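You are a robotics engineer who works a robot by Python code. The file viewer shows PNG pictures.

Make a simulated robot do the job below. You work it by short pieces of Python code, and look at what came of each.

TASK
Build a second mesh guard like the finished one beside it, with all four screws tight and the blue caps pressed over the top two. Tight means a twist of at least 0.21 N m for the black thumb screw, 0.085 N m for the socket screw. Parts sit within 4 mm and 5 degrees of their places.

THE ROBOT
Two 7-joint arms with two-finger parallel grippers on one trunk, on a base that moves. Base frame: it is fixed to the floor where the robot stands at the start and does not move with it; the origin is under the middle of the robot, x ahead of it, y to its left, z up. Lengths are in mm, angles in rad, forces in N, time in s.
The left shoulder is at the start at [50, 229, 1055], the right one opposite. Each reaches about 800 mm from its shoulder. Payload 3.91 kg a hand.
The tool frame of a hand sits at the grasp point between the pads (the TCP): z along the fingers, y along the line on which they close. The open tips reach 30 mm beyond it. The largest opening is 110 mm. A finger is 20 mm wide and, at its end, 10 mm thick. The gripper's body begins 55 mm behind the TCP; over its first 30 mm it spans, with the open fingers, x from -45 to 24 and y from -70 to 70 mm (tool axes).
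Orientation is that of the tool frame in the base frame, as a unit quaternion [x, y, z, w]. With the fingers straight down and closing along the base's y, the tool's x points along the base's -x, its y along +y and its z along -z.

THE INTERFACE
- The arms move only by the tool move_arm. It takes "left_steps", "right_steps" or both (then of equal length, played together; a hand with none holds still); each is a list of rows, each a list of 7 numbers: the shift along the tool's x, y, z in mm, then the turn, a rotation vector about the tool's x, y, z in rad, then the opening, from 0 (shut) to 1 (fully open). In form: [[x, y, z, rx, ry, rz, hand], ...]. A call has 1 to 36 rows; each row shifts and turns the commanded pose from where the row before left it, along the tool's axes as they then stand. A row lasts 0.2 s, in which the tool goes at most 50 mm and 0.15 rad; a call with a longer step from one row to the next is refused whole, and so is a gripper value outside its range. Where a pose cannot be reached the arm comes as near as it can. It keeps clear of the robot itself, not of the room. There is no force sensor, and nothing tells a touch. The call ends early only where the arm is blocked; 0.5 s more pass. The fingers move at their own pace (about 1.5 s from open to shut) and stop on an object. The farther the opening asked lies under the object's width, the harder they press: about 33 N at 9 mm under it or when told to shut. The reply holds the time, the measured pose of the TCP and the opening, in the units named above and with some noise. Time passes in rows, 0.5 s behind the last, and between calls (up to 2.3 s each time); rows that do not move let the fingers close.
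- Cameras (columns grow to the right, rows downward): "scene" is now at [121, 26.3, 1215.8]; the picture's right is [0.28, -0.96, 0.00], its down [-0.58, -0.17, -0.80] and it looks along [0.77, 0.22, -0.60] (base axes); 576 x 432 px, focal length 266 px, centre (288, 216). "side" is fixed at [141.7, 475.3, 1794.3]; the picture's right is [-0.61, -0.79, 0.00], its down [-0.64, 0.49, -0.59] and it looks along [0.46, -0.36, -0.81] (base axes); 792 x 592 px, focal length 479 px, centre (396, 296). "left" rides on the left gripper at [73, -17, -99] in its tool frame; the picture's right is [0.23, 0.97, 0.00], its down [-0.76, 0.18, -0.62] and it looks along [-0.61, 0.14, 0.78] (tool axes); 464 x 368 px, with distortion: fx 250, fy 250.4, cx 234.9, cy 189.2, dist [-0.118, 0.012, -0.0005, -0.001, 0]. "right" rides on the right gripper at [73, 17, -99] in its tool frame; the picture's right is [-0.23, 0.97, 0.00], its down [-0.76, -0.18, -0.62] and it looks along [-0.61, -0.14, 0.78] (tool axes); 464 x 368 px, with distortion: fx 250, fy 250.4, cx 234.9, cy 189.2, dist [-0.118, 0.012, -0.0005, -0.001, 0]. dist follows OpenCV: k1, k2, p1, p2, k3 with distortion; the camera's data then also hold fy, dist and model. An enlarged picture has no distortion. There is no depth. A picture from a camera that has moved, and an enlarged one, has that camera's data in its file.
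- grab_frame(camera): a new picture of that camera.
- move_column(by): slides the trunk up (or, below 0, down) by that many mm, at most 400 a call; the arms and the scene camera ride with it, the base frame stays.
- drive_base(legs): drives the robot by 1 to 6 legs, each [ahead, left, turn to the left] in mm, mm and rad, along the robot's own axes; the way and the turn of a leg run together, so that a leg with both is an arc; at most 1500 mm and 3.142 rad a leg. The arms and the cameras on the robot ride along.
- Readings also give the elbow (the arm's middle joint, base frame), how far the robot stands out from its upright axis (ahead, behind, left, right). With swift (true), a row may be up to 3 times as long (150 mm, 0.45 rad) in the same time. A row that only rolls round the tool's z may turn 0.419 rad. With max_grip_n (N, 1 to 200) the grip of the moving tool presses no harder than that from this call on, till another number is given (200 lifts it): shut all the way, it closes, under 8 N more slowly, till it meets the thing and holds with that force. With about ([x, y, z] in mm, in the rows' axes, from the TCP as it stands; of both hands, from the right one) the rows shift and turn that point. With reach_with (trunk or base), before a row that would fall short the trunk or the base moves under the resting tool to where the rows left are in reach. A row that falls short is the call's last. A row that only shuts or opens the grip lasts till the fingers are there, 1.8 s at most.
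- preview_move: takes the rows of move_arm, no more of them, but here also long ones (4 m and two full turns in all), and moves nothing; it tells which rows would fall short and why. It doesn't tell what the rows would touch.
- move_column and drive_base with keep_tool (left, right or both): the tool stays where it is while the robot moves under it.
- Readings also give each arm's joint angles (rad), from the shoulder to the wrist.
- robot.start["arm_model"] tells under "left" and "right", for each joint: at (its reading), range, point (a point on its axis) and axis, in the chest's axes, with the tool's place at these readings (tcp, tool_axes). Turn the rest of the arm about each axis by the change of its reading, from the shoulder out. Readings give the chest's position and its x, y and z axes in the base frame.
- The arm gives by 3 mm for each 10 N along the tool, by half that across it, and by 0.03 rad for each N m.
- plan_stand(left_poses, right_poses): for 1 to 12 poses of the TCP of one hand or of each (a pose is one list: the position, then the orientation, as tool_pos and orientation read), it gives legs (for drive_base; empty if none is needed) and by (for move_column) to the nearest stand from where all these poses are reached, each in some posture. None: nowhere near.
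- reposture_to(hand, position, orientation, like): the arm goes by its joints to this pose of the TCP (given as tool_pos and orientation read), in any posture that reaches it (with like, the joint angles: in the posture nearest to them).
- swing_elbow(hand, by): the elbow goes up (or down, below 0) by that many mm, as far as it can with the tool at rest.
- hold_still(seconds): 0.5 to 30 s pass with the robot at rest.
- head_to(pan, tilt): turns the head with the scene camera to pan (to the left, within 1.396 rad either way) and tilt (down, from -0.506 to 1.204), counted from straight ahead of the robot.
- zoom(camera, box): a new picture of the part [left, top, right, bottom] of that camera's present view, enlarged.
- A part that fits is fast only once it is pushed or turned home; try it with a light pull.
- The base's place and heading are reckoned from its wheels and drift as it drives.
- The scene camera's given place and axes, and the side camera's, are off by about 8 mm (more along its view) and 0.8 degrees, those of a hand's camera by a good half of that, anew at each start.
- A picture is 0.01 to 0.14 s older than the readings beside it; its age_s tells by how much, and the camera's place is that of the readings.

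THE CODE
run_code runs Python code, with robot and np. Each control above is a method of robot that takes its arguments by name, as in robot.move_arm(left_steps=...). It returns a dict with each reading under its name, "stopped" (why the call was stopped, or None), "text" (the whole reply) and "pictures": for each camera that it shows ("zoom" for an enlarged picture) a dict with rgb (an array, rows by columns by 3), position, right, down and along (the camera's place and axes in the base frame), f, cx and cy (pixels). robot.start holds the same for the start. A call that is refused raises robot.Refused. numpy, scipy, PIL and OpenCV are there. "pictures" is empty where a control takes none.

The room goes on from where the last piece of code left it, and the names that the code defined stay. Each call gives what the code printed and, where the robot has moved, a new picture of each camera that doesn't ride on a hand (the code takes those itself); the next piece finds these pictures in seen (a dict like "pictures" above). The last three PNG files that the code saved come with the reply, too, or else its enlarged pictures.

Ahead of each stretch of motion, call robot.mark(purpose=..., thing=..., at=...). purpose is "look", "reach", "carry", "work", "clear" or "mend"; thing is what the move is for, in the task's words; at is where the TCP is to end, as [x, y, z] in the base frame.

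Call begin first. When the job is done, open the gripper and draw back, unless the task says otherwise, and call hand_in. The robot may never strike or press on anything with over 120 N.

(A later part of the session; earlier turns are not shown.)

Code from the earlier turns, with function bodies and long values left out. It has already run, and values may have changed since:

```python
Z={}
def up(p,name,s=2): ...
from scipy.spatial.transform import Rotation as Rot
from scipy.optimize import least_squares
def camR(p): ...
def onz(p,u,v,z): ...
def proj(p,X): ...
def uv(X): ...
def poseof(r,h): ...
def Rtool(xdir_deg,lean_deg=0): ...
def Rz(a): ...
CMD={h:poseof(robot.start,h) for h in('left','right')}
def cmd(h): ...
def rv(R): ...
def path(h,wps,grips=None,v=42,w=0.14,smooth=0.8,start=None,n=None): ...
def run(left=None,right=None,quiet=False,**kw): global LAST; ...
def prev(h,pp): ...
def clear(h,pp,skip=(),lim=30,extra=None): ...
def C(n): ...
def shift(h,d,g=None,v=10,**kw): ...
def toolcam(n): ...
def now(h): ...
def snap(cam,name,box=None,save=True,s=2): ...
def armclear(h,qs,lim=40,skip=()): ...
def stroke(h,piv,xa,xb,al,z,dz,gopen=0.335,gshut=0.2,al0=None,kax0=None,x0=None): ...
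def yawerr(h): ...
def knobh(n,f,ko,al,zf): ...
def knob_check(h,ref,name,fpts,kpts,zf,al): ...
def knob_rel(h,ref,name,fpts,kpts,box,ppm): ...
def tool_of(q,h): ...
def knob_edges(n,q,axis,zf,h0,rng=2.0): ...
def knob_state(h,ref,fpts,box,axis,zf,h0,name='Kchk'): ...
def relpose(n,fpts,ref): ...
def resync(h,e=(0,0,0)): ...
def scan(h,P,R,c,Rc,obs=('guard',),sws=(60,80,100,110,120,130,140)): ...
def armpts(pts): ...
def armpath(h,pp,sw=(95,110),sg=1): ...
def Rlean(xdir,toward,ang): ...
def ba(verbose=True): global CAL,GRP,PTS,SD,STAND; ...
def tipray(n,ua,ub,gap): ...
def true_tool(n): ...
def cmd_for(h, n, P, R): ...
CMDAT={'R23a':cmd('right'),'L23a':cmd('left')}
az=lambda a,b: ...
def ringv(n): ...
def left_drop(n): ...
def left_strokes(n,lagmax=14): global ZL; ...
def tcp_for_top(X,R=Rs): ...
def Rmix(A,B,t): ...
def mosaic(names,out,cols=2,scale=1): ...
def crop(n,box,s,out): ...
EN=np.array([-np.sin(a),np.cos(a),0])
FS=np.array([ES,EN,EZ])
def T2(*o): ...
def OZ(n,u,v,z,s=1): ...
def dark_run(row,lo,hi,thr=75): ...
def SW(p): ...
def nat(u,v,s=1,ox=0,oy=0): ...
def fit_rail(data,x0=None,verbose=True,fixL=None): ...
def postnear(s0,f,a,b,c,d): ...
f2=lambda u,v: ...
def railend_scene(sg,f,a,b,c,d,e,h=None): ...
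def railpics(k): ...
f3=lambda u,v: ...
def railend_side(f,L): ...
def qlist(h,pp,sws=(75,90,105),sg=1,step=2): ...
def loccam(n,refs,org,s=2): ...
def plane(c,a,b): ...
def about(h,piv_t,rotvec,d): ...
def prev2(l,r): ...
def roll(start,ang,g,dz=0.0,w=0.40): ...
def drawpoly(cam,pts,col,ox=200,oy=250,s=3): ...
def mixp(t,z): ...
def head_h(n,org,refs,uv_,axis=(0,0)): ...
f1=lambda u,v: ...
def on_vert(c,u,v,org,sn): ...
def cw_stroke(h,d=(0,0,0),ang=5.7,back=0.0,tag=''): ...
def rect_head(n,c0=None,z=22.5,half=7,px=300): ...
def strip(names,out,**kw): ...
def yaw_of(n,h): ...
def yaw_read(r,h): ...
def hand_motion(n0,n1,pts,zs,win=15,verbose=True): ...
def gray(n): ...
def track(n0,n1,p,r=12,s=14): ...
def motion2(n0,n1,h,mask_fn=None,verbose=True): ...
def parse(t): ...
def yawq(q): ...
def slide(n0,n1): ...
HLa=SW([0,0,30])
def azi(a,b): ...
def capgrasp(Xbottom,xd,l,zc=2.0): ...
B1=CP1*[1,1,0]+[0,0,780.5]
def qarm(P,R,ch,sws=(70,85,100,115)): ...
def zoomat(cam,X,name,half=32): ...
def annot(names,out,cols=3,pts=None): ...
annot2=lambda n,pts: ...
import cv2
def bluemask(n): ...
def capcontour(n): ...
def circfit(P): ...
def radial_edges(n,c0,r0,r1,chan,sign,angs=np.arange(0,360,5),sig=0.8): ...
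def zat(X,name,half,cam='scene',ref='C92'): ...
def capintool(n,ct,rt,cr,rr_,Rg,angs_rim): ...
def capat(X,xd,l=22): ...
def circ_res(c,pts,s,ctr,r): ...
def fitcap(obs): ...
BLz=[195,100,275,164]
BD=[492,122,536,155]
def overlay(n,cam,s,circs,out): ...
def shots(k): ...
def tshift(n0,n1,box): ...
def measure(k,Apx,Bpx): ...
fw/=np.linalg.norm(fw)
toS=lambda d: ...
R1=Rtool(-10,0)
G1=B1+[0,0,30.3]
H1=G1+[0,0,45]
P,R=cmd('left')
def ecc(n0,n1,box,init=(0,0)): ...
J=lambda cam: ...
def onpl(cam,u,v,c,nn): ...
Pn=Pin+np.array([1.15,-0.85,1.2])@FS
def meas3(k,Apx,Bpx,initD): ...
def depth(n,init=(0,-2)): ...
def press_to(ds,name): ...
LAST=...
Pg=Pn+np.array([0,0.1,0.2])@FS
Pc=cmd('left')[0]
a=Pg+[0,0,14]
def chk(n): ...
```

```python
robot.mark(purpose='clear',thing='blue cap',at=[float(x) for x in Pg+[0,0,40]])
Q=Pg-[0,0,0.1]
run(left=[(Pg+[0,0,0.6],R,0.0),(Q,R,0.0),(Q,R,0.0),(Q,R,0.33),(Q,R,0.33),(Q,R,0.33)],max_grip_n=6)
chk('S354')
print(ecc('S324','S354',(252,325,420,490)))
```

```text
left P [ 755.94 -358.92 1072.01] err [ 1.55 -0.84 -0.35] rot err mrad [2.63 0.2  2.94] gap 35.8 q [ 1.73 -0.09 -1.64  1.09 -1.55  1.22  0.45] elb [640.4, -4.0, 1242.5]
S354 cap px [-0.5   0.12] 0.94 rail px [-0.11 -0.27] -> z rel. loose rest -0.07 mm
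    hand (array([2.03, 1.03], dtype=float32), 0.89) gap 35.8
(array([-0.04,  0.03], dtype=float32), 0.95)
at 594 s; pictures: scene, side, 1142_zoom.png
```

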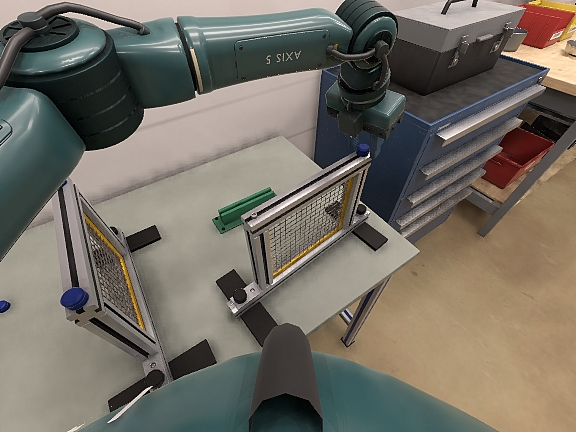

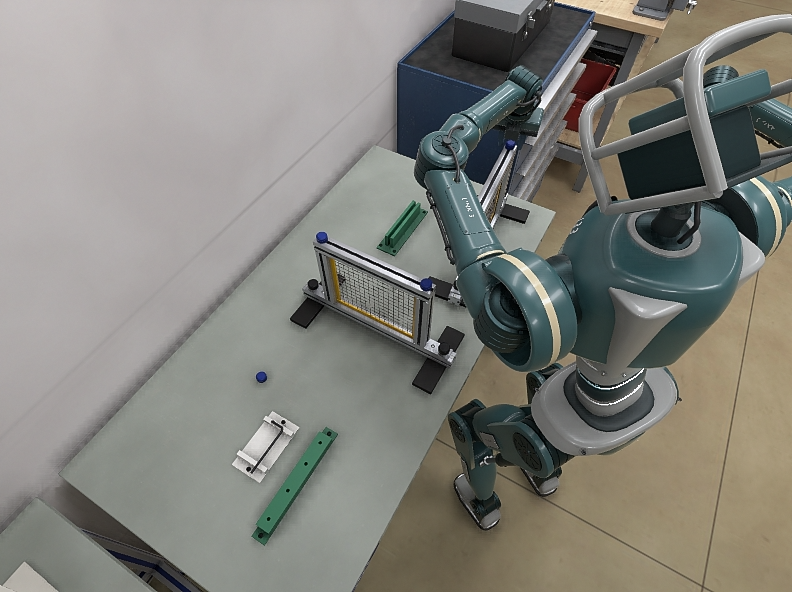

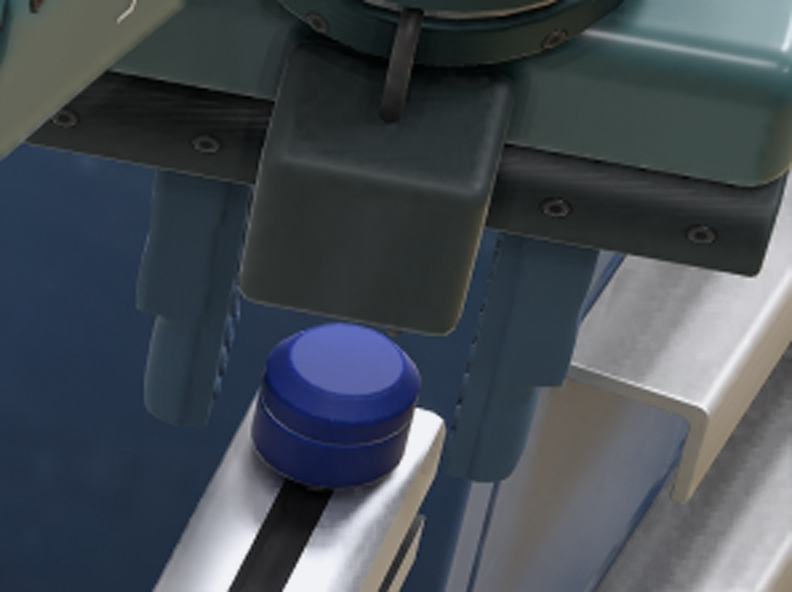

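```python
P,R=cmd('left')
robot.mark(purpose='reach',thing='blue cap',at=[float(x) for x in G1])
pre=[(P+[0,0,8],R,0.34),(P+[-1,2,27],R,0.35)]
wps=[(P+[-3,22,54],R),((745,-230,1142),Rtool(-48,-18)),((715,60,1150),Rtool(-35,-10)),((700,290,1125),Rtool(-20,-3)),((716,405,980),R1),(H1,R1)]
pp=pre+path('left',wps,[0.36,0.38,0.38,0.38,0.38,0.38],v=46,w=0.14,start=(pre[-1][0],R)); print(len(pp))
for p in pp[:6]: print(FS@(p[0]-P))
clear('left',pp[3:],lim=60)
run(left=pp,max_grip_n=200)
snap('left','L241'); CMDAT['L241']=cmd('left')
u,v=proj(C('L241'),B1+[0,0,10])[0]
snap('left','L242',[u-40,v-32,u+40,v+32]); CMDAT['L242']=cmd('left')
print(proj(C('L242'),[B1+[0,0,14.75],B1])*2)
```

```text
27
[0. 0. 8.]
[-2.24  0.05 27.  ]
[-3.63  0.63 28.93]
[-14.18   5.14  38.92]
[-42.13  17.51  53.88]
[-81.26  35.14  63.46]
clear {('fing', 'toprail'): (40.5, 0), ('fing', 'guard'): (52.5, 12), ('fing', 'table'): (41.3, 23)}
STOPPED stopped in row 27 (right hand): the arm was blocked; the commanded pose is now the measured one
time_s: 600.6
left_tool_pos: [724.7, 421.6, 864.1]
left_orientation: [0.996, -0.086, -0.004, 0.001]
left_finger_gap: 41.4
left_joint angles: [1.433, 1.491, -1.876, 1.292, -1.45, 1.152, -0.204]
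left_elbow: [449.3, 393.3, 1176.0]
right_tool_pos: [474.4, -548.5, 1090.8]
right_orientation: [-0.662, 0.744, -0.085, 0.015]
right_finger_gap: 19.4
right_joint angles: [1.785, 1.682, -1.408, 2.353, -1.482, 1.784, 2.157]
right_elbow: [188.5, -649.6, 1189.0]
left joints allow a turn about the tool's z of: [2.793, -3.142]
trunk travel left (down, up): [-409.0, 94.0]
robot x, y, heading: [261.0, -116.1, -0.192]
stands out: [455.0, 295.0, 672.0, 602.0]
chest position: [257.1, -116.6, 1188.8]
chest axes: [[0.9816, -0.191, 0.0001], [0.191, 0.9816, 0.0], [-0.0001, 0.0, 1.0]]
head pan, tilt: [0.0, 0.85]
stopped in row 27 (right hand): the arm was blocked; the commanded pose is now the measured one
left P [722.41 416.29 865.32] err [-1.27 -0.59  1.22] rot err mrad [0.81 1.33 1.46] gap 41.4 q [ 1.43  1.49 -1.88  1.29 -1.45  1.15 -0.2 ] elb [449.3, 393.3, 1176.0]
[[463.37 412.9 ]
 [465.54 315.99]]
at 601 s; pictures: scene, side, L241.png, L242.png
```

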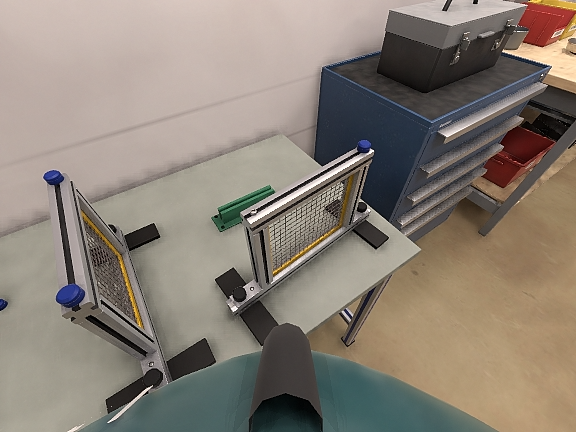

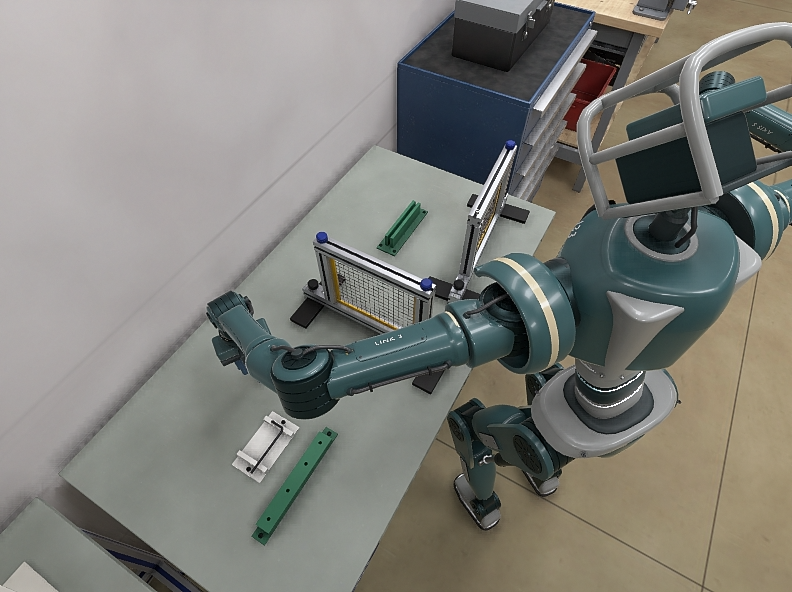

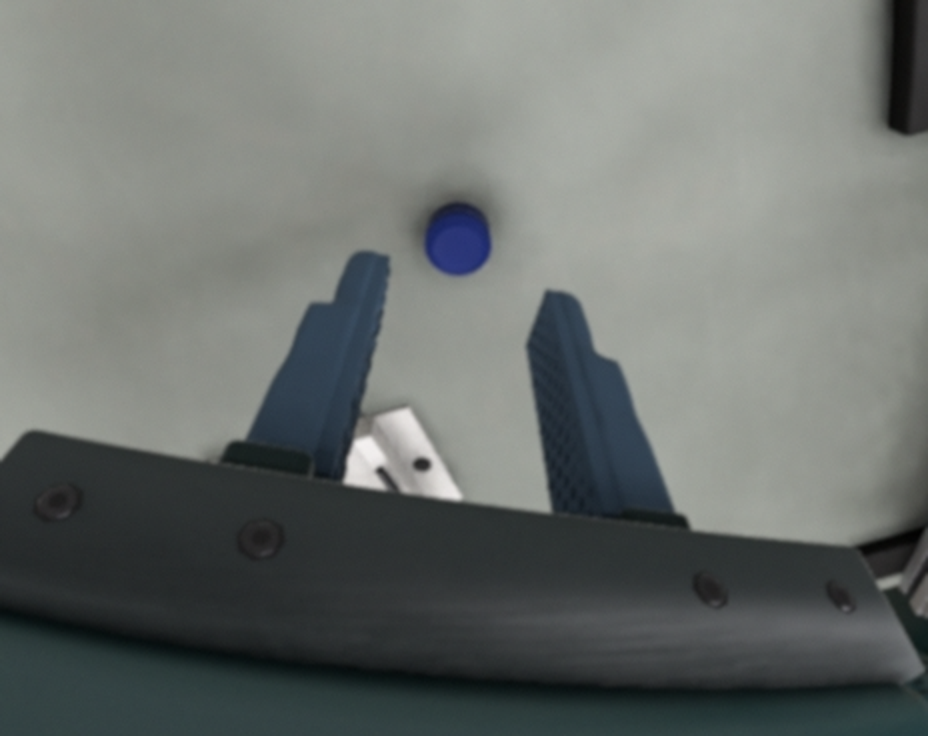

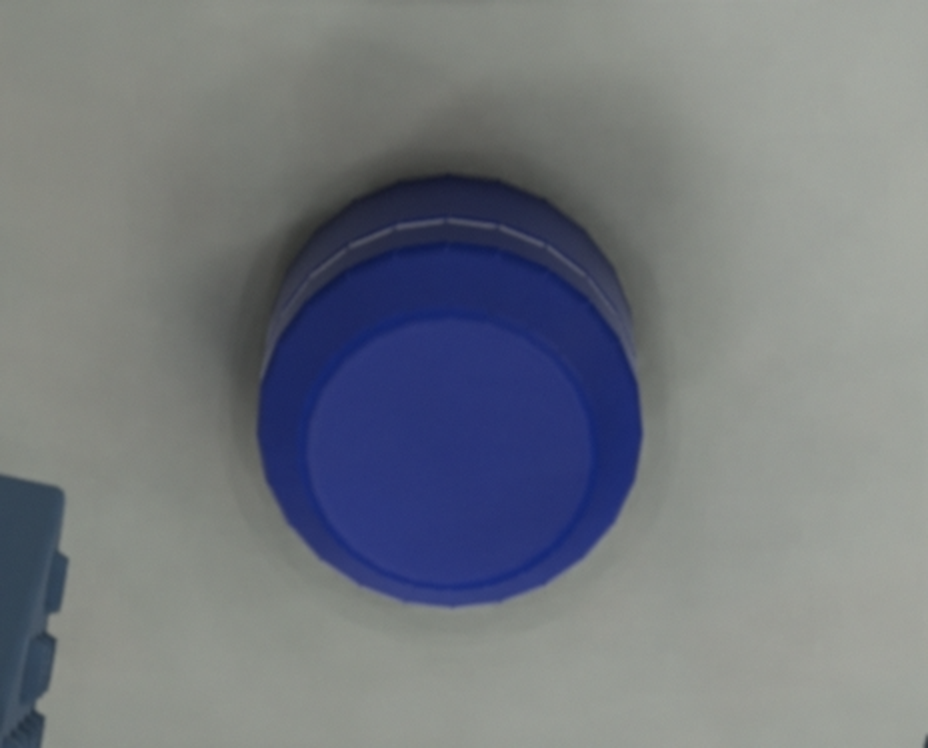

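```python
CMD['right']=poseof(LAST,'right')
snap('right','R250',s=1); snap('side','S360',[600,20,792,164])
P_,R_=now('right'); print(P_,uv(P_)); clear('right',[(P_,R_,0.18)],lim=250)
armclear('right',[np.array(LAST['right_joint angles'])],lim=250)
```

```text
[ 467.77 -550.68 1088.99] [ 220.23 -688.16]
clear {}
arm clear {}
at 601 s; pictures: R250.png, S360.png
```

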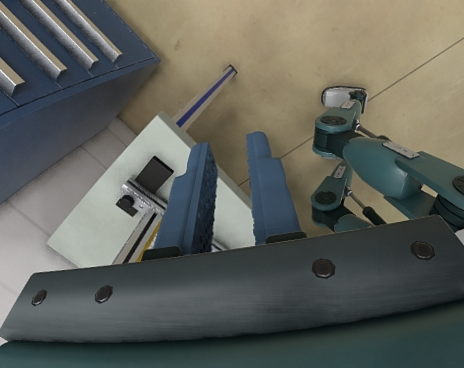

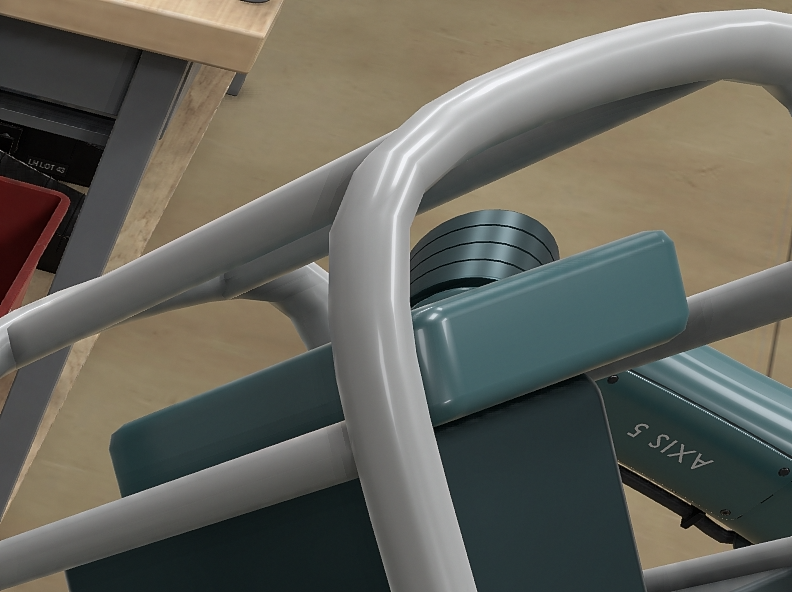

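```python
def capintool2(n,ct,rt,cr,rr_,angs_rim,c0):
    cam=toolcam(n); Pt,Rt=true_tool(n); upv=Rt.T@np.array([0,0,1.])
    rim=radial_edges(n,cr,rr_-7,rr_+7,(1,1,-1.2),1,angs=angs_rim); top=radial_edges(n,ct,rt-7,rt+7,(1,1,0),-1)
    f=lambda c,pts,z,r:[np.linalg.norm(onpl(cam,u,v,c+upv*z,upv)-c-upv*z)-r for u,v,_ in pts]
    s=least_squares(lambda c:np.array(f(c,rim,11.6,12.0)+f(c,top,15,8.65)),c0,loss='soft_l1',f_scale=0.1)
    s1=least_squares(lambda c:np.array(f(c,rim,11.6,12.0)),c0,loss='soft_l1',f_scale=0.1)
    print(n,'in tool',s.x,np.std(s.fun).round(3),'rim only',s1.x,np.std(s1.fun).round(3),'world',Pt+Rt@s1.x); return s1.x
c=capintool2('L242',(225,225),69,(225,212),93,np.arange(-5,186,4),[0,0,85.])
Pt,Rt=true_tool('L242'); print(Pt, 1000*rv(Rt@R1.T), 1000*rv(Rt@cmd('left')[1].T))
```

```text
L242 in tool [-3.65 -1.48 84.97] 0.057 rim only [-4.22 -1.38 86.01] 0.045 world [717.68 418.35 779.35]
[722.41 416.29 865.32] [-0.47  9.48 -1.32] [0.81 1.33 1.46]
at 601 s; pictures: none, as the robot has not moved
```

```python
X=Pt+Rt@np.array([-3.9,-1.43,85.6]); tgt=np.array([0,-0.2,32.8])
Pc=cmd('left')[0]+(X-R1@tgt-Pt); Rc=R1.copy()
robot.mark(purpose='reach',thing='blue cap',at=[float(x) for x in Pc])
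run(left=path('left',[(Pc+[0,0,20],Rc),(Pc,Rc)],[0.33,0.30],v=16,smooth=0.6))
BC1=[175,105,295,201]
snap('left','L243',BC1); CMDAT['L243']=cmd('left')
cam=toolcam('L243'); print(proj(cam,[tgt+[0,0,-15],tgt+[0,0,-11.6],tgt]))
```

```text
left P [717.08 419.03 812.21] err [-2.16  0.3   0.88] rot err mrad [-5.13 -0.13 -0.96] gap 32.9 q [ 1.3   1.42 -1.92  1.21 -1.36  0.98 -0.25] elb [468.1, 385.6, 1167.2]
[[217.95 220.97]
 [218.09 207.84]
 [218.55 166.72]]
at 602 s; pictures: scene, side, L243.png
```

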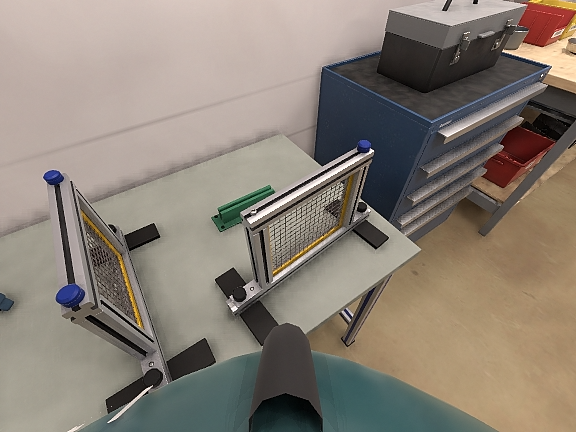

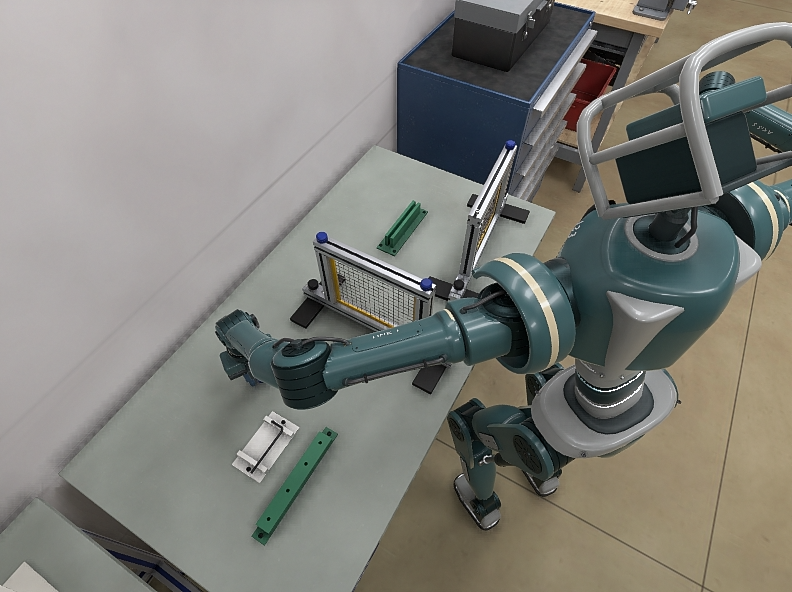

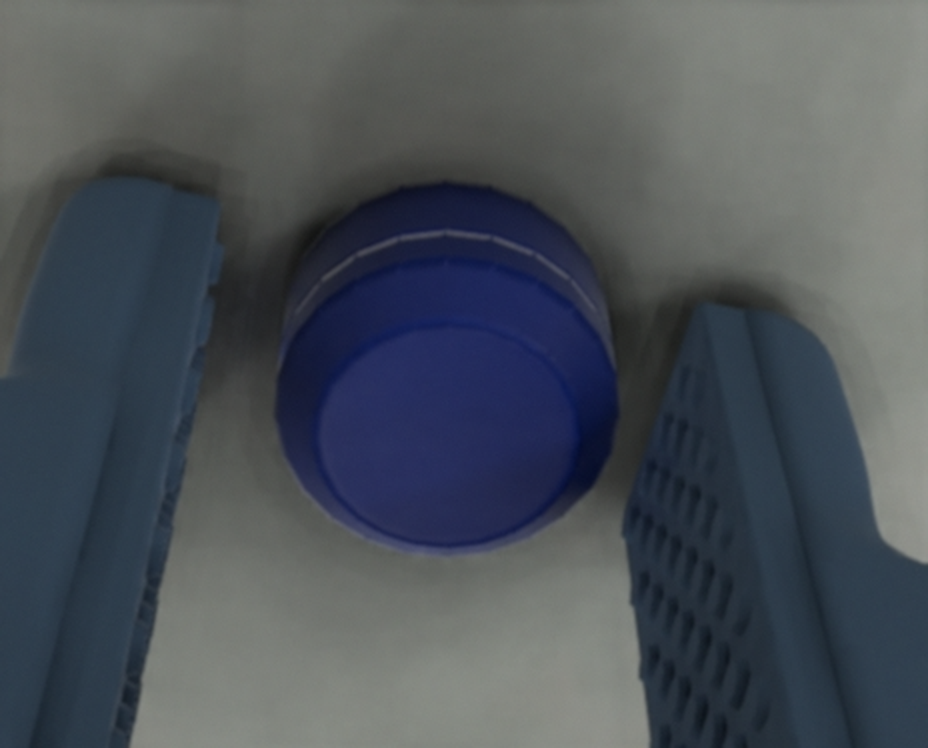

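```python
def capfit_pts(n,pts_rim,pts_top,pts_bot,upv,c0,s=2):
    cam=toolcam(n)
    f=lambda c,pts,z,r:[np.linalg.norm(onpl(cam,*nat(u,v,s),c+upv*z,upv)-c-upv*z)-r for u,v in pts]
    so=least_squares(lambda c:np.array(f(c,pts_rim,11.6,12.0)+f(c,pts_top,14.9,8.9)+f(c,pts_bot,0,12.0)),c0); print(so.x,np.abs(so.fun).max()); return so.x
UP1=true_tool('L243')[1].T@np.array([0,0,1.])
c=capfit_pts('L243',[(275,412),(285,460),(312,500),(400,549),(446,555),(495,549),(580,503),(608,463),(620,415)],[(319,433),(448,324),(577,433),(448,545)],[(446,181),(400,187),(492,187)],UP1,tgt)
if 31.6<c[2]<34.2:
    P,R=cmd('left')
    run(left=[(P,R,0.0)]*3,max_grip_n=200)
    robot.mark(purpose='carry',thing='blue cap',at=[float(x) for x in HLa+[0,0,33]])
    run(left=path('left',[(P+[0,0,50],R)],0.0,v=25,smooth=0.5))
    snap('left','L244',BC1); CMDAT['L244']=cmd('left')
```

```text
[ 0.85  0.34 31.85] 0.14564775778788785
left P [717.08 419.03 812.11] err [-2.17  0.3   0.78] rot err mrad [-5.1  -0.1  -0.92] gap 22.8 q [ 1.3   1.42 -1.92  1.21 -1.36  0.98 -0.25] elb [467.6, 386.6, 1164.5]
left P [718.93 418.81 862.64] err [-0.31  0.08  1.31] rot err mrad [-4.61  0.34 -1.43] gap 22.8 q [ 1.39  1.5  -1.84  1.3  -1.45  1.13 -0.21] elb [445.2, 394.8, 1175.3]
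at 605 s; pictures: scene, side, L244.png
```

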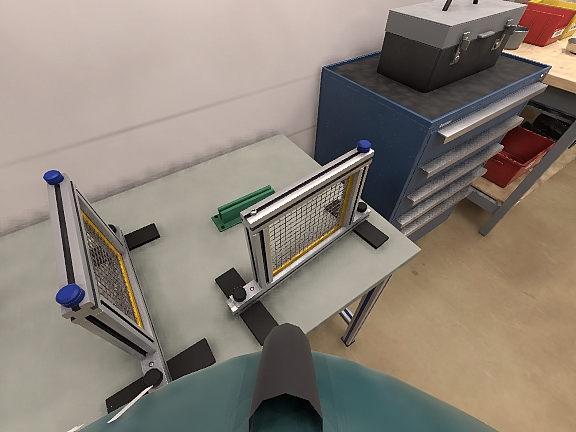

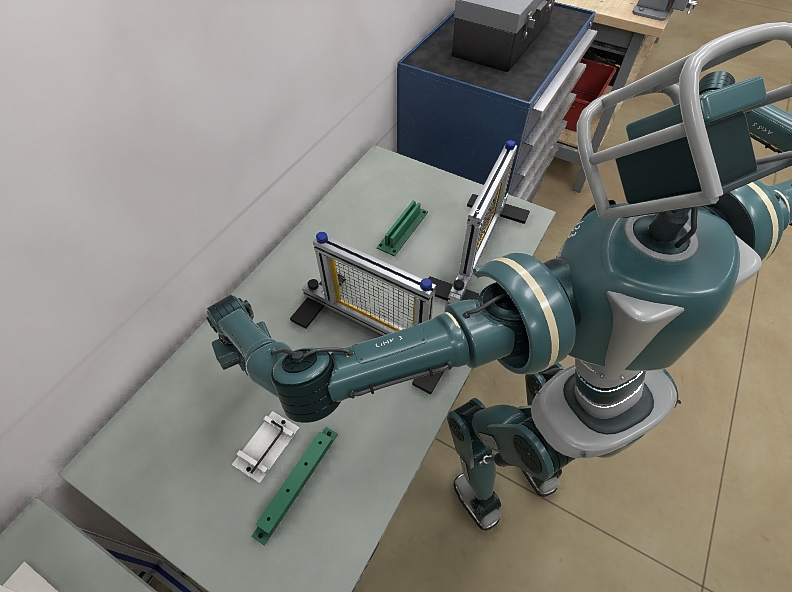

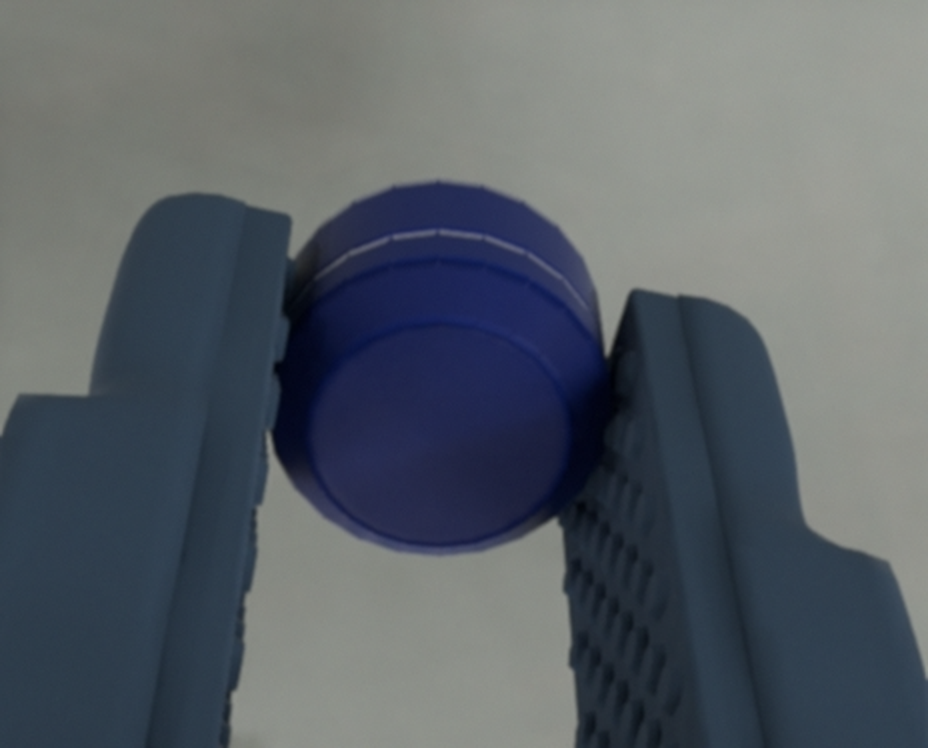

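```python
CB1=capfit_pts('L244',[(305,498),(393,549),(440,555),(488,549),(572,503)],[(311,433),(440,324),(570,433),(440,545)],[(439,180),(393,186),(485,186)],UP1,tgt)
RL=Rtool(-25,0); GL=HLa-RL@CB1; HVL=GL+[0,0,18.]
wps=[((714,405,985),R1),((700,300,1130),Rtool(-14,0)),((672,80,1152),Rtool(-20,0)),((646,-100,1135),RL),(HVL+[0,0,15],RL),(HVL,RL)]
pp=path('left',wps,0.0,v=45,w=0.14); print(len(pp),GL)
capp=CB1+np.array([[x,y,-z] for x in(-12,12) for y in(-12,12) for z in(0,15)])
clear('left',pp,lim=60,extra=capp)
for sw in [(85,),(100,),(115,)]: armpath('left',pp,sw=sw)
r=prev('left',pp)
```

```text
[ 0.82 -0.15 31.78] 0.10849405744779794
21 [ 640.3  -142.59 1070.98]
clear {('fing', 'table'): (49.2, 0), ('held', 'table'): (47.5, 0), ('held', 'guard'): (59.4, 11), ('fing', 'toprail'): (19.8, 20), ('held', 'toprail'): (18.0, 20), ('fing', 'panel'): (45.0, 20), ('held', 'panel'): (43.2, 20), ('fing', 'postL'): (49.8, 20), ('held', 'postL'): (48.1, 20)}
arm clear {}
arm clear {}
arm clear {}
every row is in reach
at 605 s; pictures: scene, side
```

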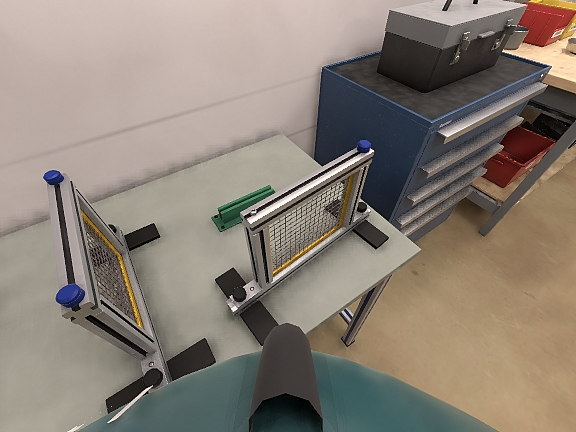

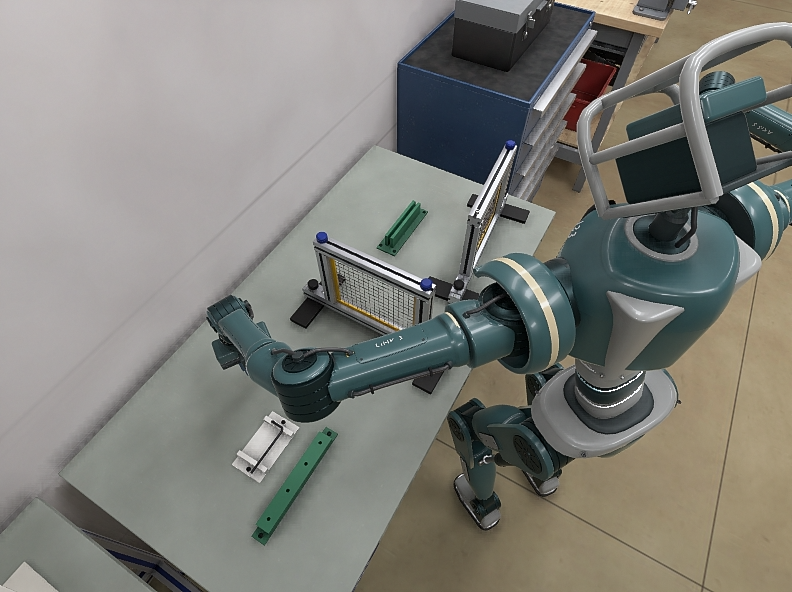

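```python
BD1=[455,190,499,223]
snap('side','S370',BD1,save=False)
robot.mark(purpose='carry',thing='blue cap',at=[float(x) for x in GL])
run(left=pp)
snap('scene','C120',save=False)
u,v=proj(C('C120'),HLa+[0,0,10])[0]; BS1=[u-30,v-22.5,u+30,v+22.5]
BL1=[185,90,285,170]
def shotsL(k):
    snap('scene','Cs%d'%k,BS1,save=False); up(Z['Cs%d'%k],'a.png',2)
    snap('left','Ls%d'%k,BL1); CMDAT['Ls%d'%k]=cmd('left')
    snap('side','Ss%d'%k,BD1)
    Pt,Rt=true_tool('Ls%d'%k); print('by readings',FS@(Pt+Rt@CB1-HLa), 'tilt',np.degrees(FS@(Rt@UP1))[:2],'cmd',FS@(cmd('left')[0]+cmd('left')[1]@CB1-HLa))
shotsL(0)
```

```text
left P [ 639.45 -142.91 1089.21] err [-0.85 -0.32  0.22] rot err mrad [-1.48 -2.31  0.55] gap 22.8 q [ 1.77  0.45 -1.5   1.9  -1.35  1.66  1.23] elb [649.6, 162.2, 1251.0]
by readings [-0.04 -0.86 18.23] tilt [ 0.08 -0.27] cmd [ 0.  0. 18.]
at 609 s; pictures: scene, side, a.png, Ls0.png, Ss0.png
```

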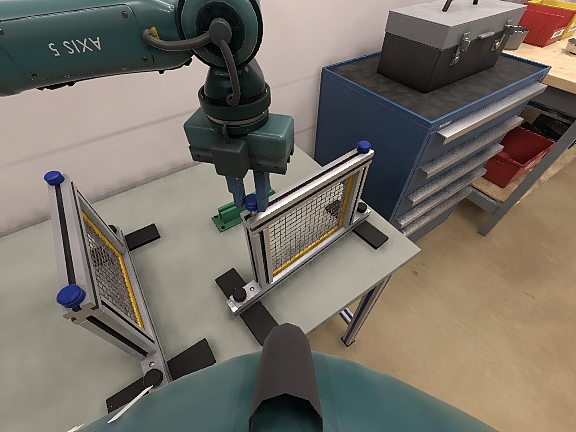

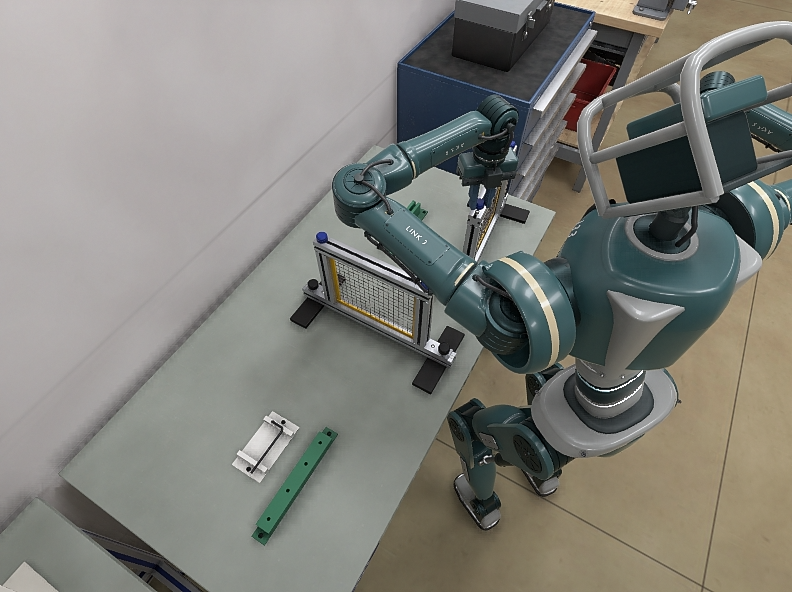

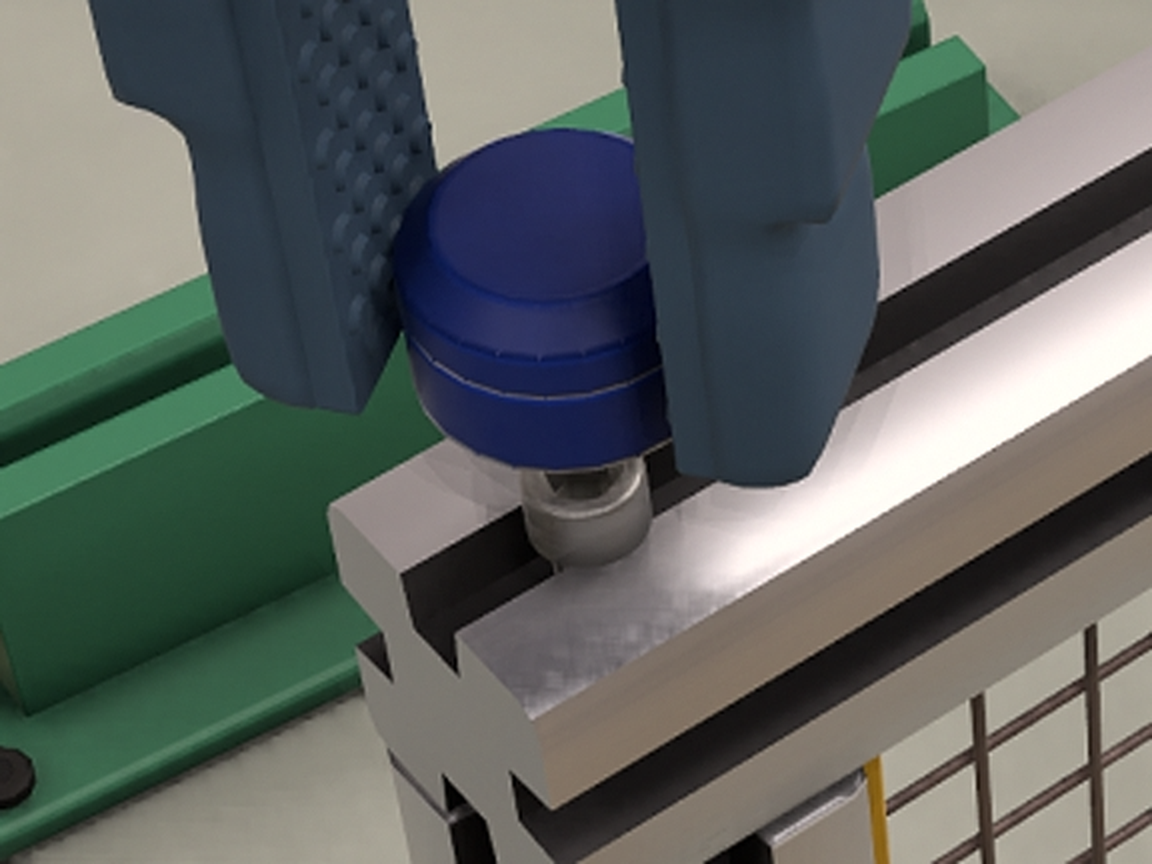

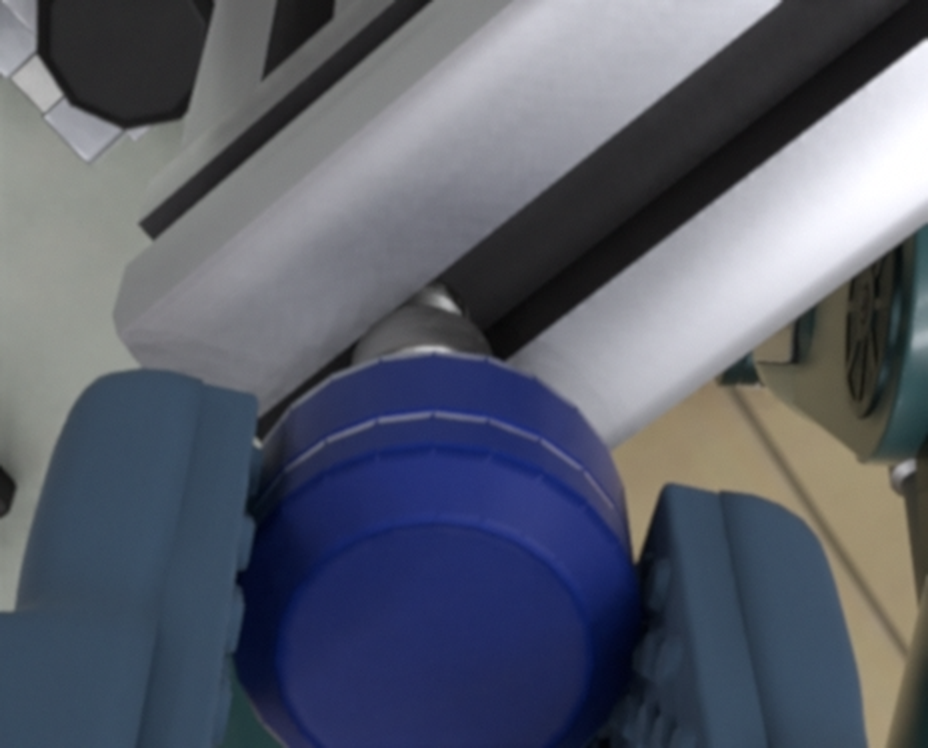

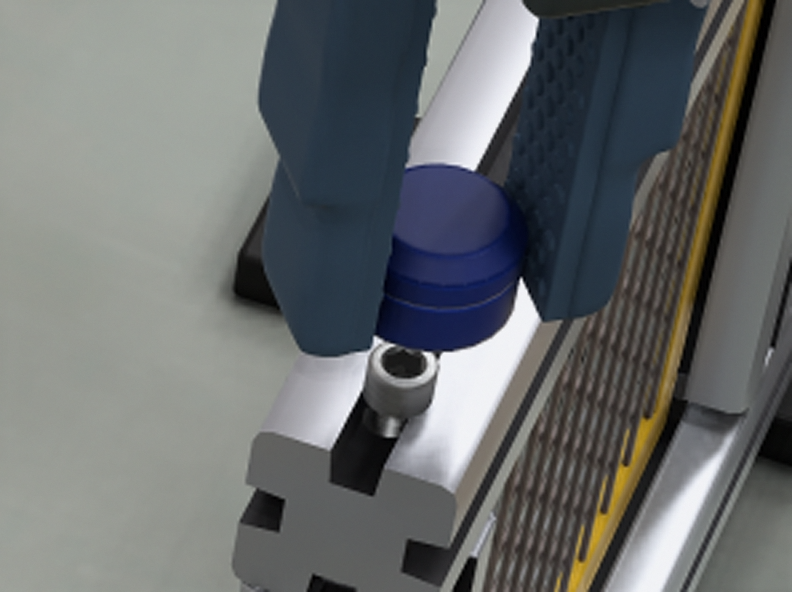

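```python
orgL=HLa.copy(); AL=[-15,1.1+3.8,0]; BLp=[-15,1.1-3.8,0]
kS=loccam('Cs0',[(AL,(401,572)),(BLp,(456,632))],orgL,2); kD=loccam('Ss0',[(AL,(330,447)),(BLp,(386,465))],orgL,1)
hbS=[(527,528),(550,559),(590,568),(630,555),(652,515)]; hbD=[(365,393),(377,412),(398,419),(420,412),(433,395)]
def rs(x):
    c=orgL+x[:3]@FS
    return np.array(circ_res(kS,hbS,2,c,x[3])+circ_res(kD,hbD,1,c,x[3])+list((onz(kD,404,362,c[2]+6)-c)[:2]))
s=least_squares(rs,[0,0,0,5]); print('head base',s.x,np.abs(s.fun).max()); HB=orgL+s.x[:3]@FS; rh=s.x[3]
hbL=[(354,360),(375,323),(420,306),(465,318),(490,352)]
def leftcam(n,hb,lipU,lipD):
    c0=C(n)
    def mk(d):
        c=dict(c0); Rc=camR(c0)@Rot.from_rotvec([d[0],d[1],0]).as_matrix(); c.update(right=Rc[:,0],down=Rc[:,1],along=Rc[:,2]); return c
    so=least_squares(lambda d:np.array(circ_res(mk(d),hb,2,HB,rh)),[0,0],x_scale=0.01); c=mk(so.x)
    print('left corr mm',so.x*160,'res',np.abs(so.fun).max(),'lips n',[round(float((FS@(onz(c,*nat(u,v,2),orgL[2])-orgL))[1]),2) for u,v in lipU+lipD]); return c
kL=leftcam('Ls0',hbL,[(260,418),(440,277),(780,2)],[(507,360),(928,38)])
cpS={'top':[(430,225),(455,275),(500,296),(550,301),(600,292),(640,270),(450,170),(500,139),(560,129),(620,138)],'bot':[(422,405),(445,440),(490,462),(540,470),(590,468),(635,458),(668,441)]}
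cpD={'top':[(402,176),(440,165),(485,180),(505,212),(485,244),(440,255),(398,241)],'bot':[(380,335),(410,349),(445,352),(480,343),(508,322)]}
cpL={'top':[(278,655),(310,570),(370,531),(435,522),(510,540),(565,590),(588,655),(570,730),(298,730)],'bot':[(290,405),(325,378),(378,359),(434,352),(490,358),(540,378),(580,408)]}
def fitcapL(obs):
    def rs(x):
        c=HB+x@FS; r=[]
        for cam,p,s in obs: r+=circ_res(cam,p['top'],s,c+[0,0,14.74],8.85)+circ_res(cam,p['bot'],s,c,11.84)
        return np.array(r)
    so=least_squares(rs,[0,0,18.]); print('cap rel. head base (s,n,z)',so.x,'max res',np.abs(so.fun).max().round(2)); return so.x
fitcapL([(kS,cpS,2),(kD,cpD,1)]); fitcapL([(kS,cpS,2),(kL,cpL,2)]); fitcapL([(kD,cpD,1),(kL,cpL,2)]); x0=fitcapL([(kS,cpS,2),(kD,cpD,1),(kL,cpL,2)])
```

```text
Cs0 shift mm [-0.13 -0.66] res mm 0.08
Ss0 shift mm [-0.98 -0.28] res mm 0.27
head base [-0.68  0.14 -0.44  4.77] 0.3114140600520239
left corr mm [-1.55 -0.22] res 0.0375149572386011 lips n [4.93, 4.71, 4.78, -2.71, -2.89]
cap rel. head base (s,n,z) [-0.04 -1.18 20.24] max res 0.78
cap rel. head base (s,n,z) [ 0.1  -1.12 20.23] max res 0.43
cap rel. head base (s,n,z) [ 0.06 -1.23 20.02] max res 0.64
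cap rel. head base (s,n,z) [ 0.05 -1.14 20.15] max res 0.8
at 609 s; pictures: none, as the robot has not moved
```

```python
shift('left',np.array([0,0.9,-12.0])@FS,v=5)
shotsL(1)
```

```text
left P [ 639.43 -142.67 1077.24] err [-1.66 -0.5   0.26] rot err mrad [ 0.   -2.14  0.57] gap 22.8 q [ 1.75  0.46 -1.52  1.91 -1.37  1.64  1.23] elb [651.6, 162.1, 1244.0]
by readings [-0.31 -0.74  6.26] tilt [ 0.16 -0.3 ] cmd [0.  0.9 6. ]
at 610 s; pictures: scene, side, a.png, Ls1.png, Ss1.png
```

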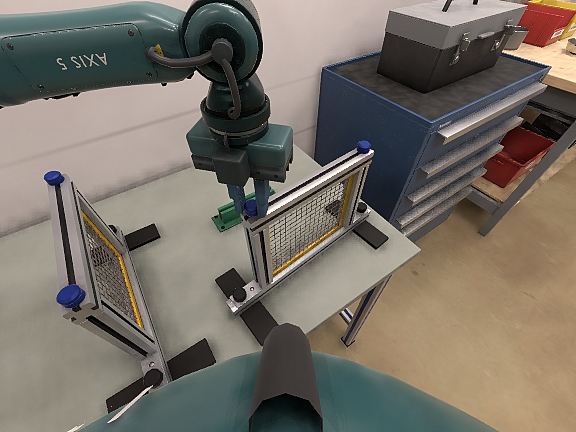

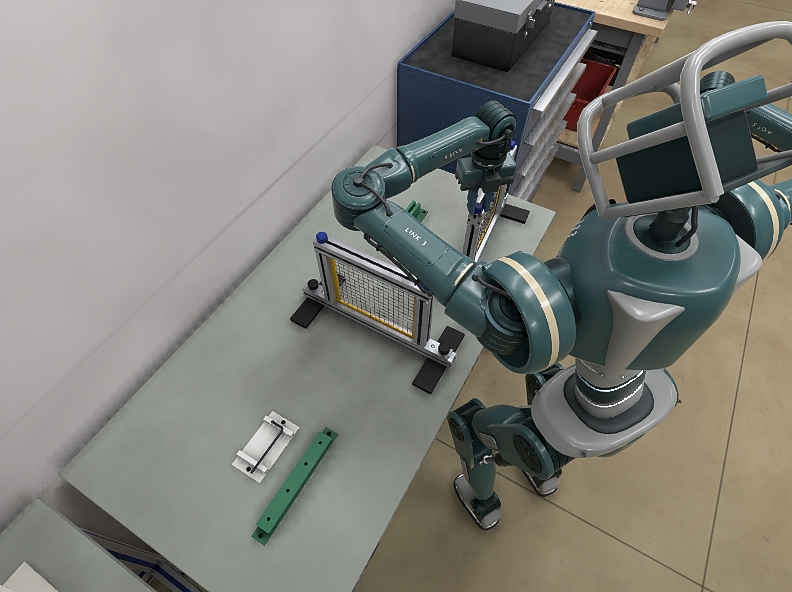

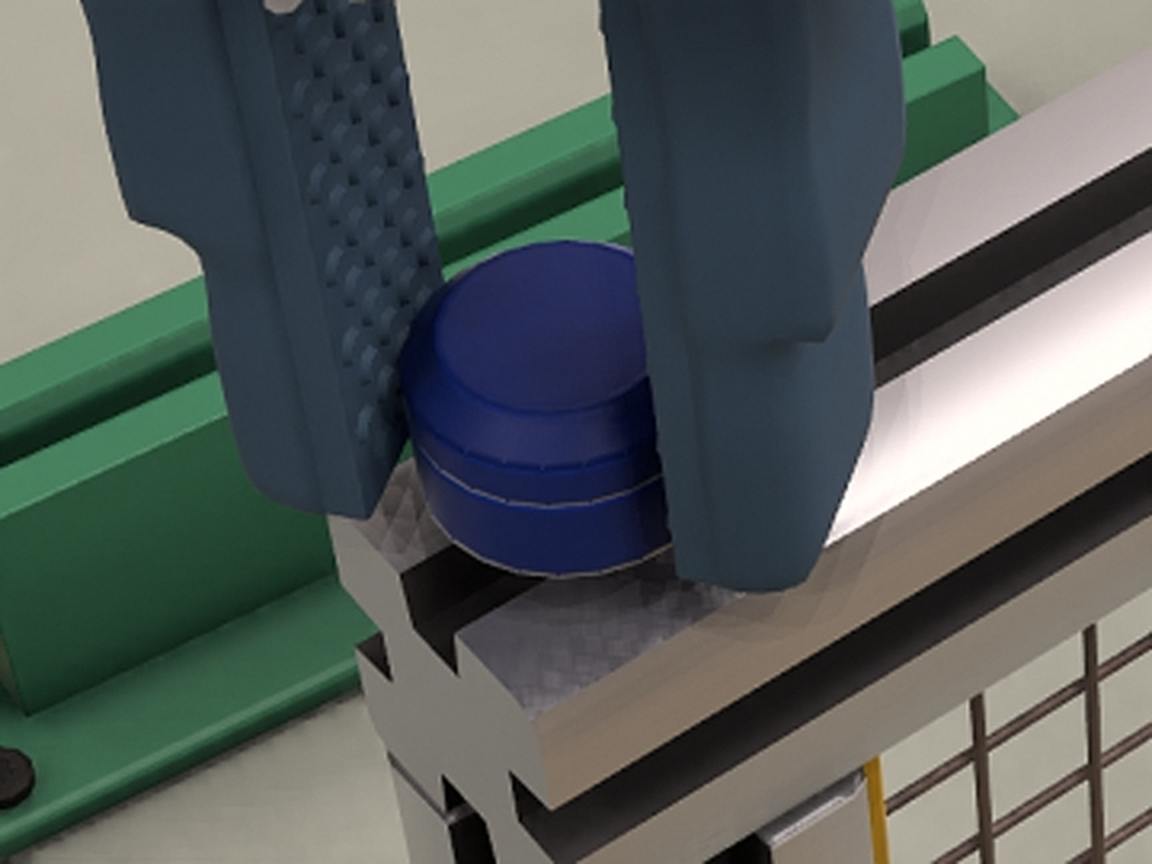

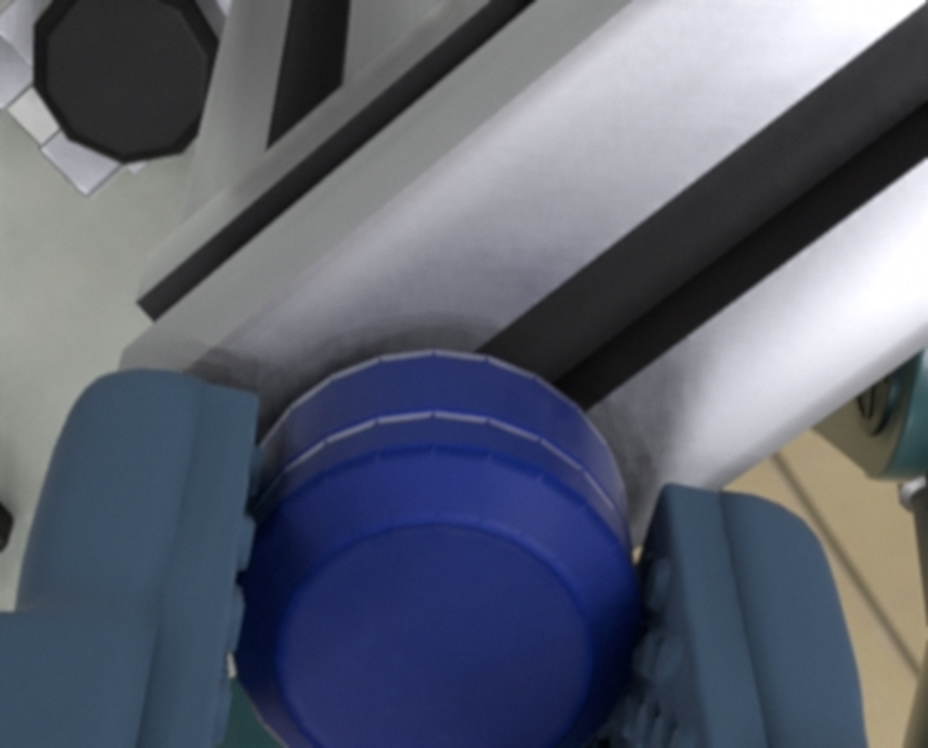

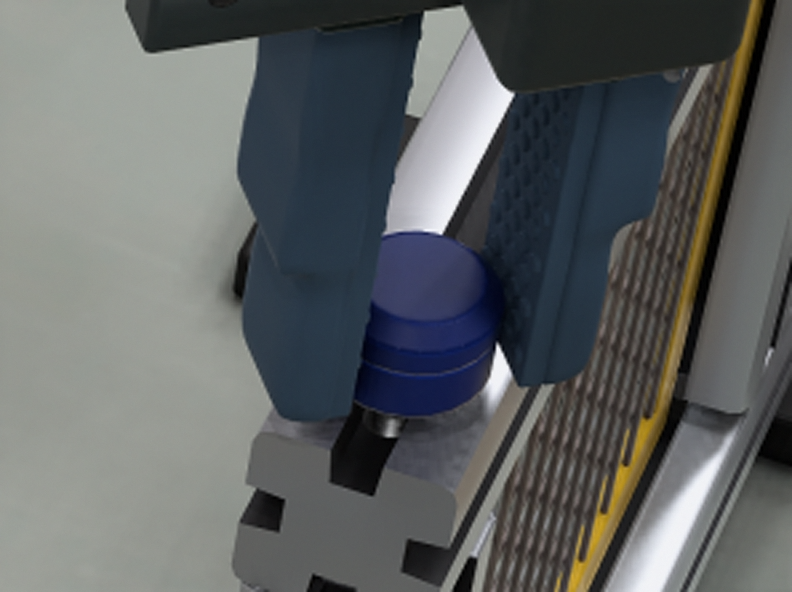

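```python
def ecc2(n0,n1,box,init,m=14):
    def pre(n):
        a=Z[n]['rgb'].astype(np.float32); g=np.log(a.mean(2)+10); g=cv2.GaussianBlur(g,(0,0),1.0)
        gx=cv2.Sobel(g,cv2.CV_32F,1,0); gy=cv2.Sobel(g,cv2.CV_32F,0,1); return np.sqrt(np.hypot(gx,gy))
    a,b=pre(n0),pre(n1); x0,y0,x1,y1=box; init=[int(round(t)) for t in init]
    X0,Y0=x0+init[0]-m,y0+init[1]-m
    r=cv2.matchTemplate(b[Y0:y1+init[1]+m,X0:x1+init[0]+m],a[y0:y1,x0:x1],cv2.TM_CCOEFF_NORMED); _,mx,_,(x,y)=cv2.minMaxLoc(r)
    try:
        dx=(r[y,x-1]-r[y,x+1])/(2*(r[y,x-1]-2*r[y,x]+r[y,x+1])); dy=(r[y-1,x]-r[y+1,x])/(2*(r[y-1,x]-2*r[y,x]+r[y+1,x]))
    except IndexError: dx=dy=0
    return np.array([X0+x+dx-x0,Y0+y+dy-y0],float),round(mx,2)
# reference points: near side of the seam in each view
def nearpt(cam): d=(cam['position']-HB)*[1,1,0]; return d/np.linalg.norm(d)*10.0+[0,0,9]
def measL(k,zguess,lips=None):
    qS,qD=nearpt(kS),nearpt(kD)
    sh=lambda cam,q,x:proj(cam,HB+x@FS+q)[0]-proj(cam,HB+x0@FS+q)[0]
    g=np.array([0,0,zguess])
    dS,m1=ecc2('Cs0','Cs%d'%k,(212,140,322,208),sh(kS,qS,g)); rS,m3=ecc2('Cs0','Cs%d'%k,(180,300,290,410),(0,0))
    dD,m2=ecc2('Ss0','Ss%d'%k,(396,236,508,316),sh(kD,qD,g)); rD,m4=ecc2('Ss0','Ss%d'%k,(236,470,460,575),(0,0))
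    so=least_squares(lambda x:np.r_[(sh(kS,qS,x)-(dS-rS))/6.7,(sh(kD,qD,x)-(dD-rD))/7.8],g)
    print('cap rel. head',so.x.round(2),'res',so.fun.round(2),'match',m1,m2,m3,m4,'rail px',rS.round(2),rD.round(2)); return so.x
x=measL(1,8)
# cross-check with the hand camera: lip lines in the tool frame
def lipchk(n,lipU,lipD,z):
    cam=toolcam(n); Rt=true_tool(n)[1]; upv=Rt.T@[0,0,1.]; en=Rt.T@EN
    ns=[(onpl(cam,*nat(u,v,2),CB1-upv*z,upv)-CB1)@en for u,v in lipU+lipD]; print(n,'lips n rel. cap',np.round(ns,2)); 
lipchk('Ls0',[(440,277),(780,2)],[(507,360),(928,38)],x0[2]-0.44); lipchk('Ls1',[(480,349),(925,5)],[(588,408),(928,160)],x[2]-0.44)
```

```text
cap rel. head [-0.17  0.18  7.5 ] res [-0.    0.03 -0.01 -0.03] match 0.86 0.92 0.96 0.98 rail px [-0.35  0.28] [ 0.   -0.03]
Ls0 lips n rel. cap [ 6.21  6.25 -1.24 -1.47]
Ls1 lips n rel. cap [ 5.14  4.95 -2.3  -2.66]
at 610 s; pictures: none, as the robot has not moved
```

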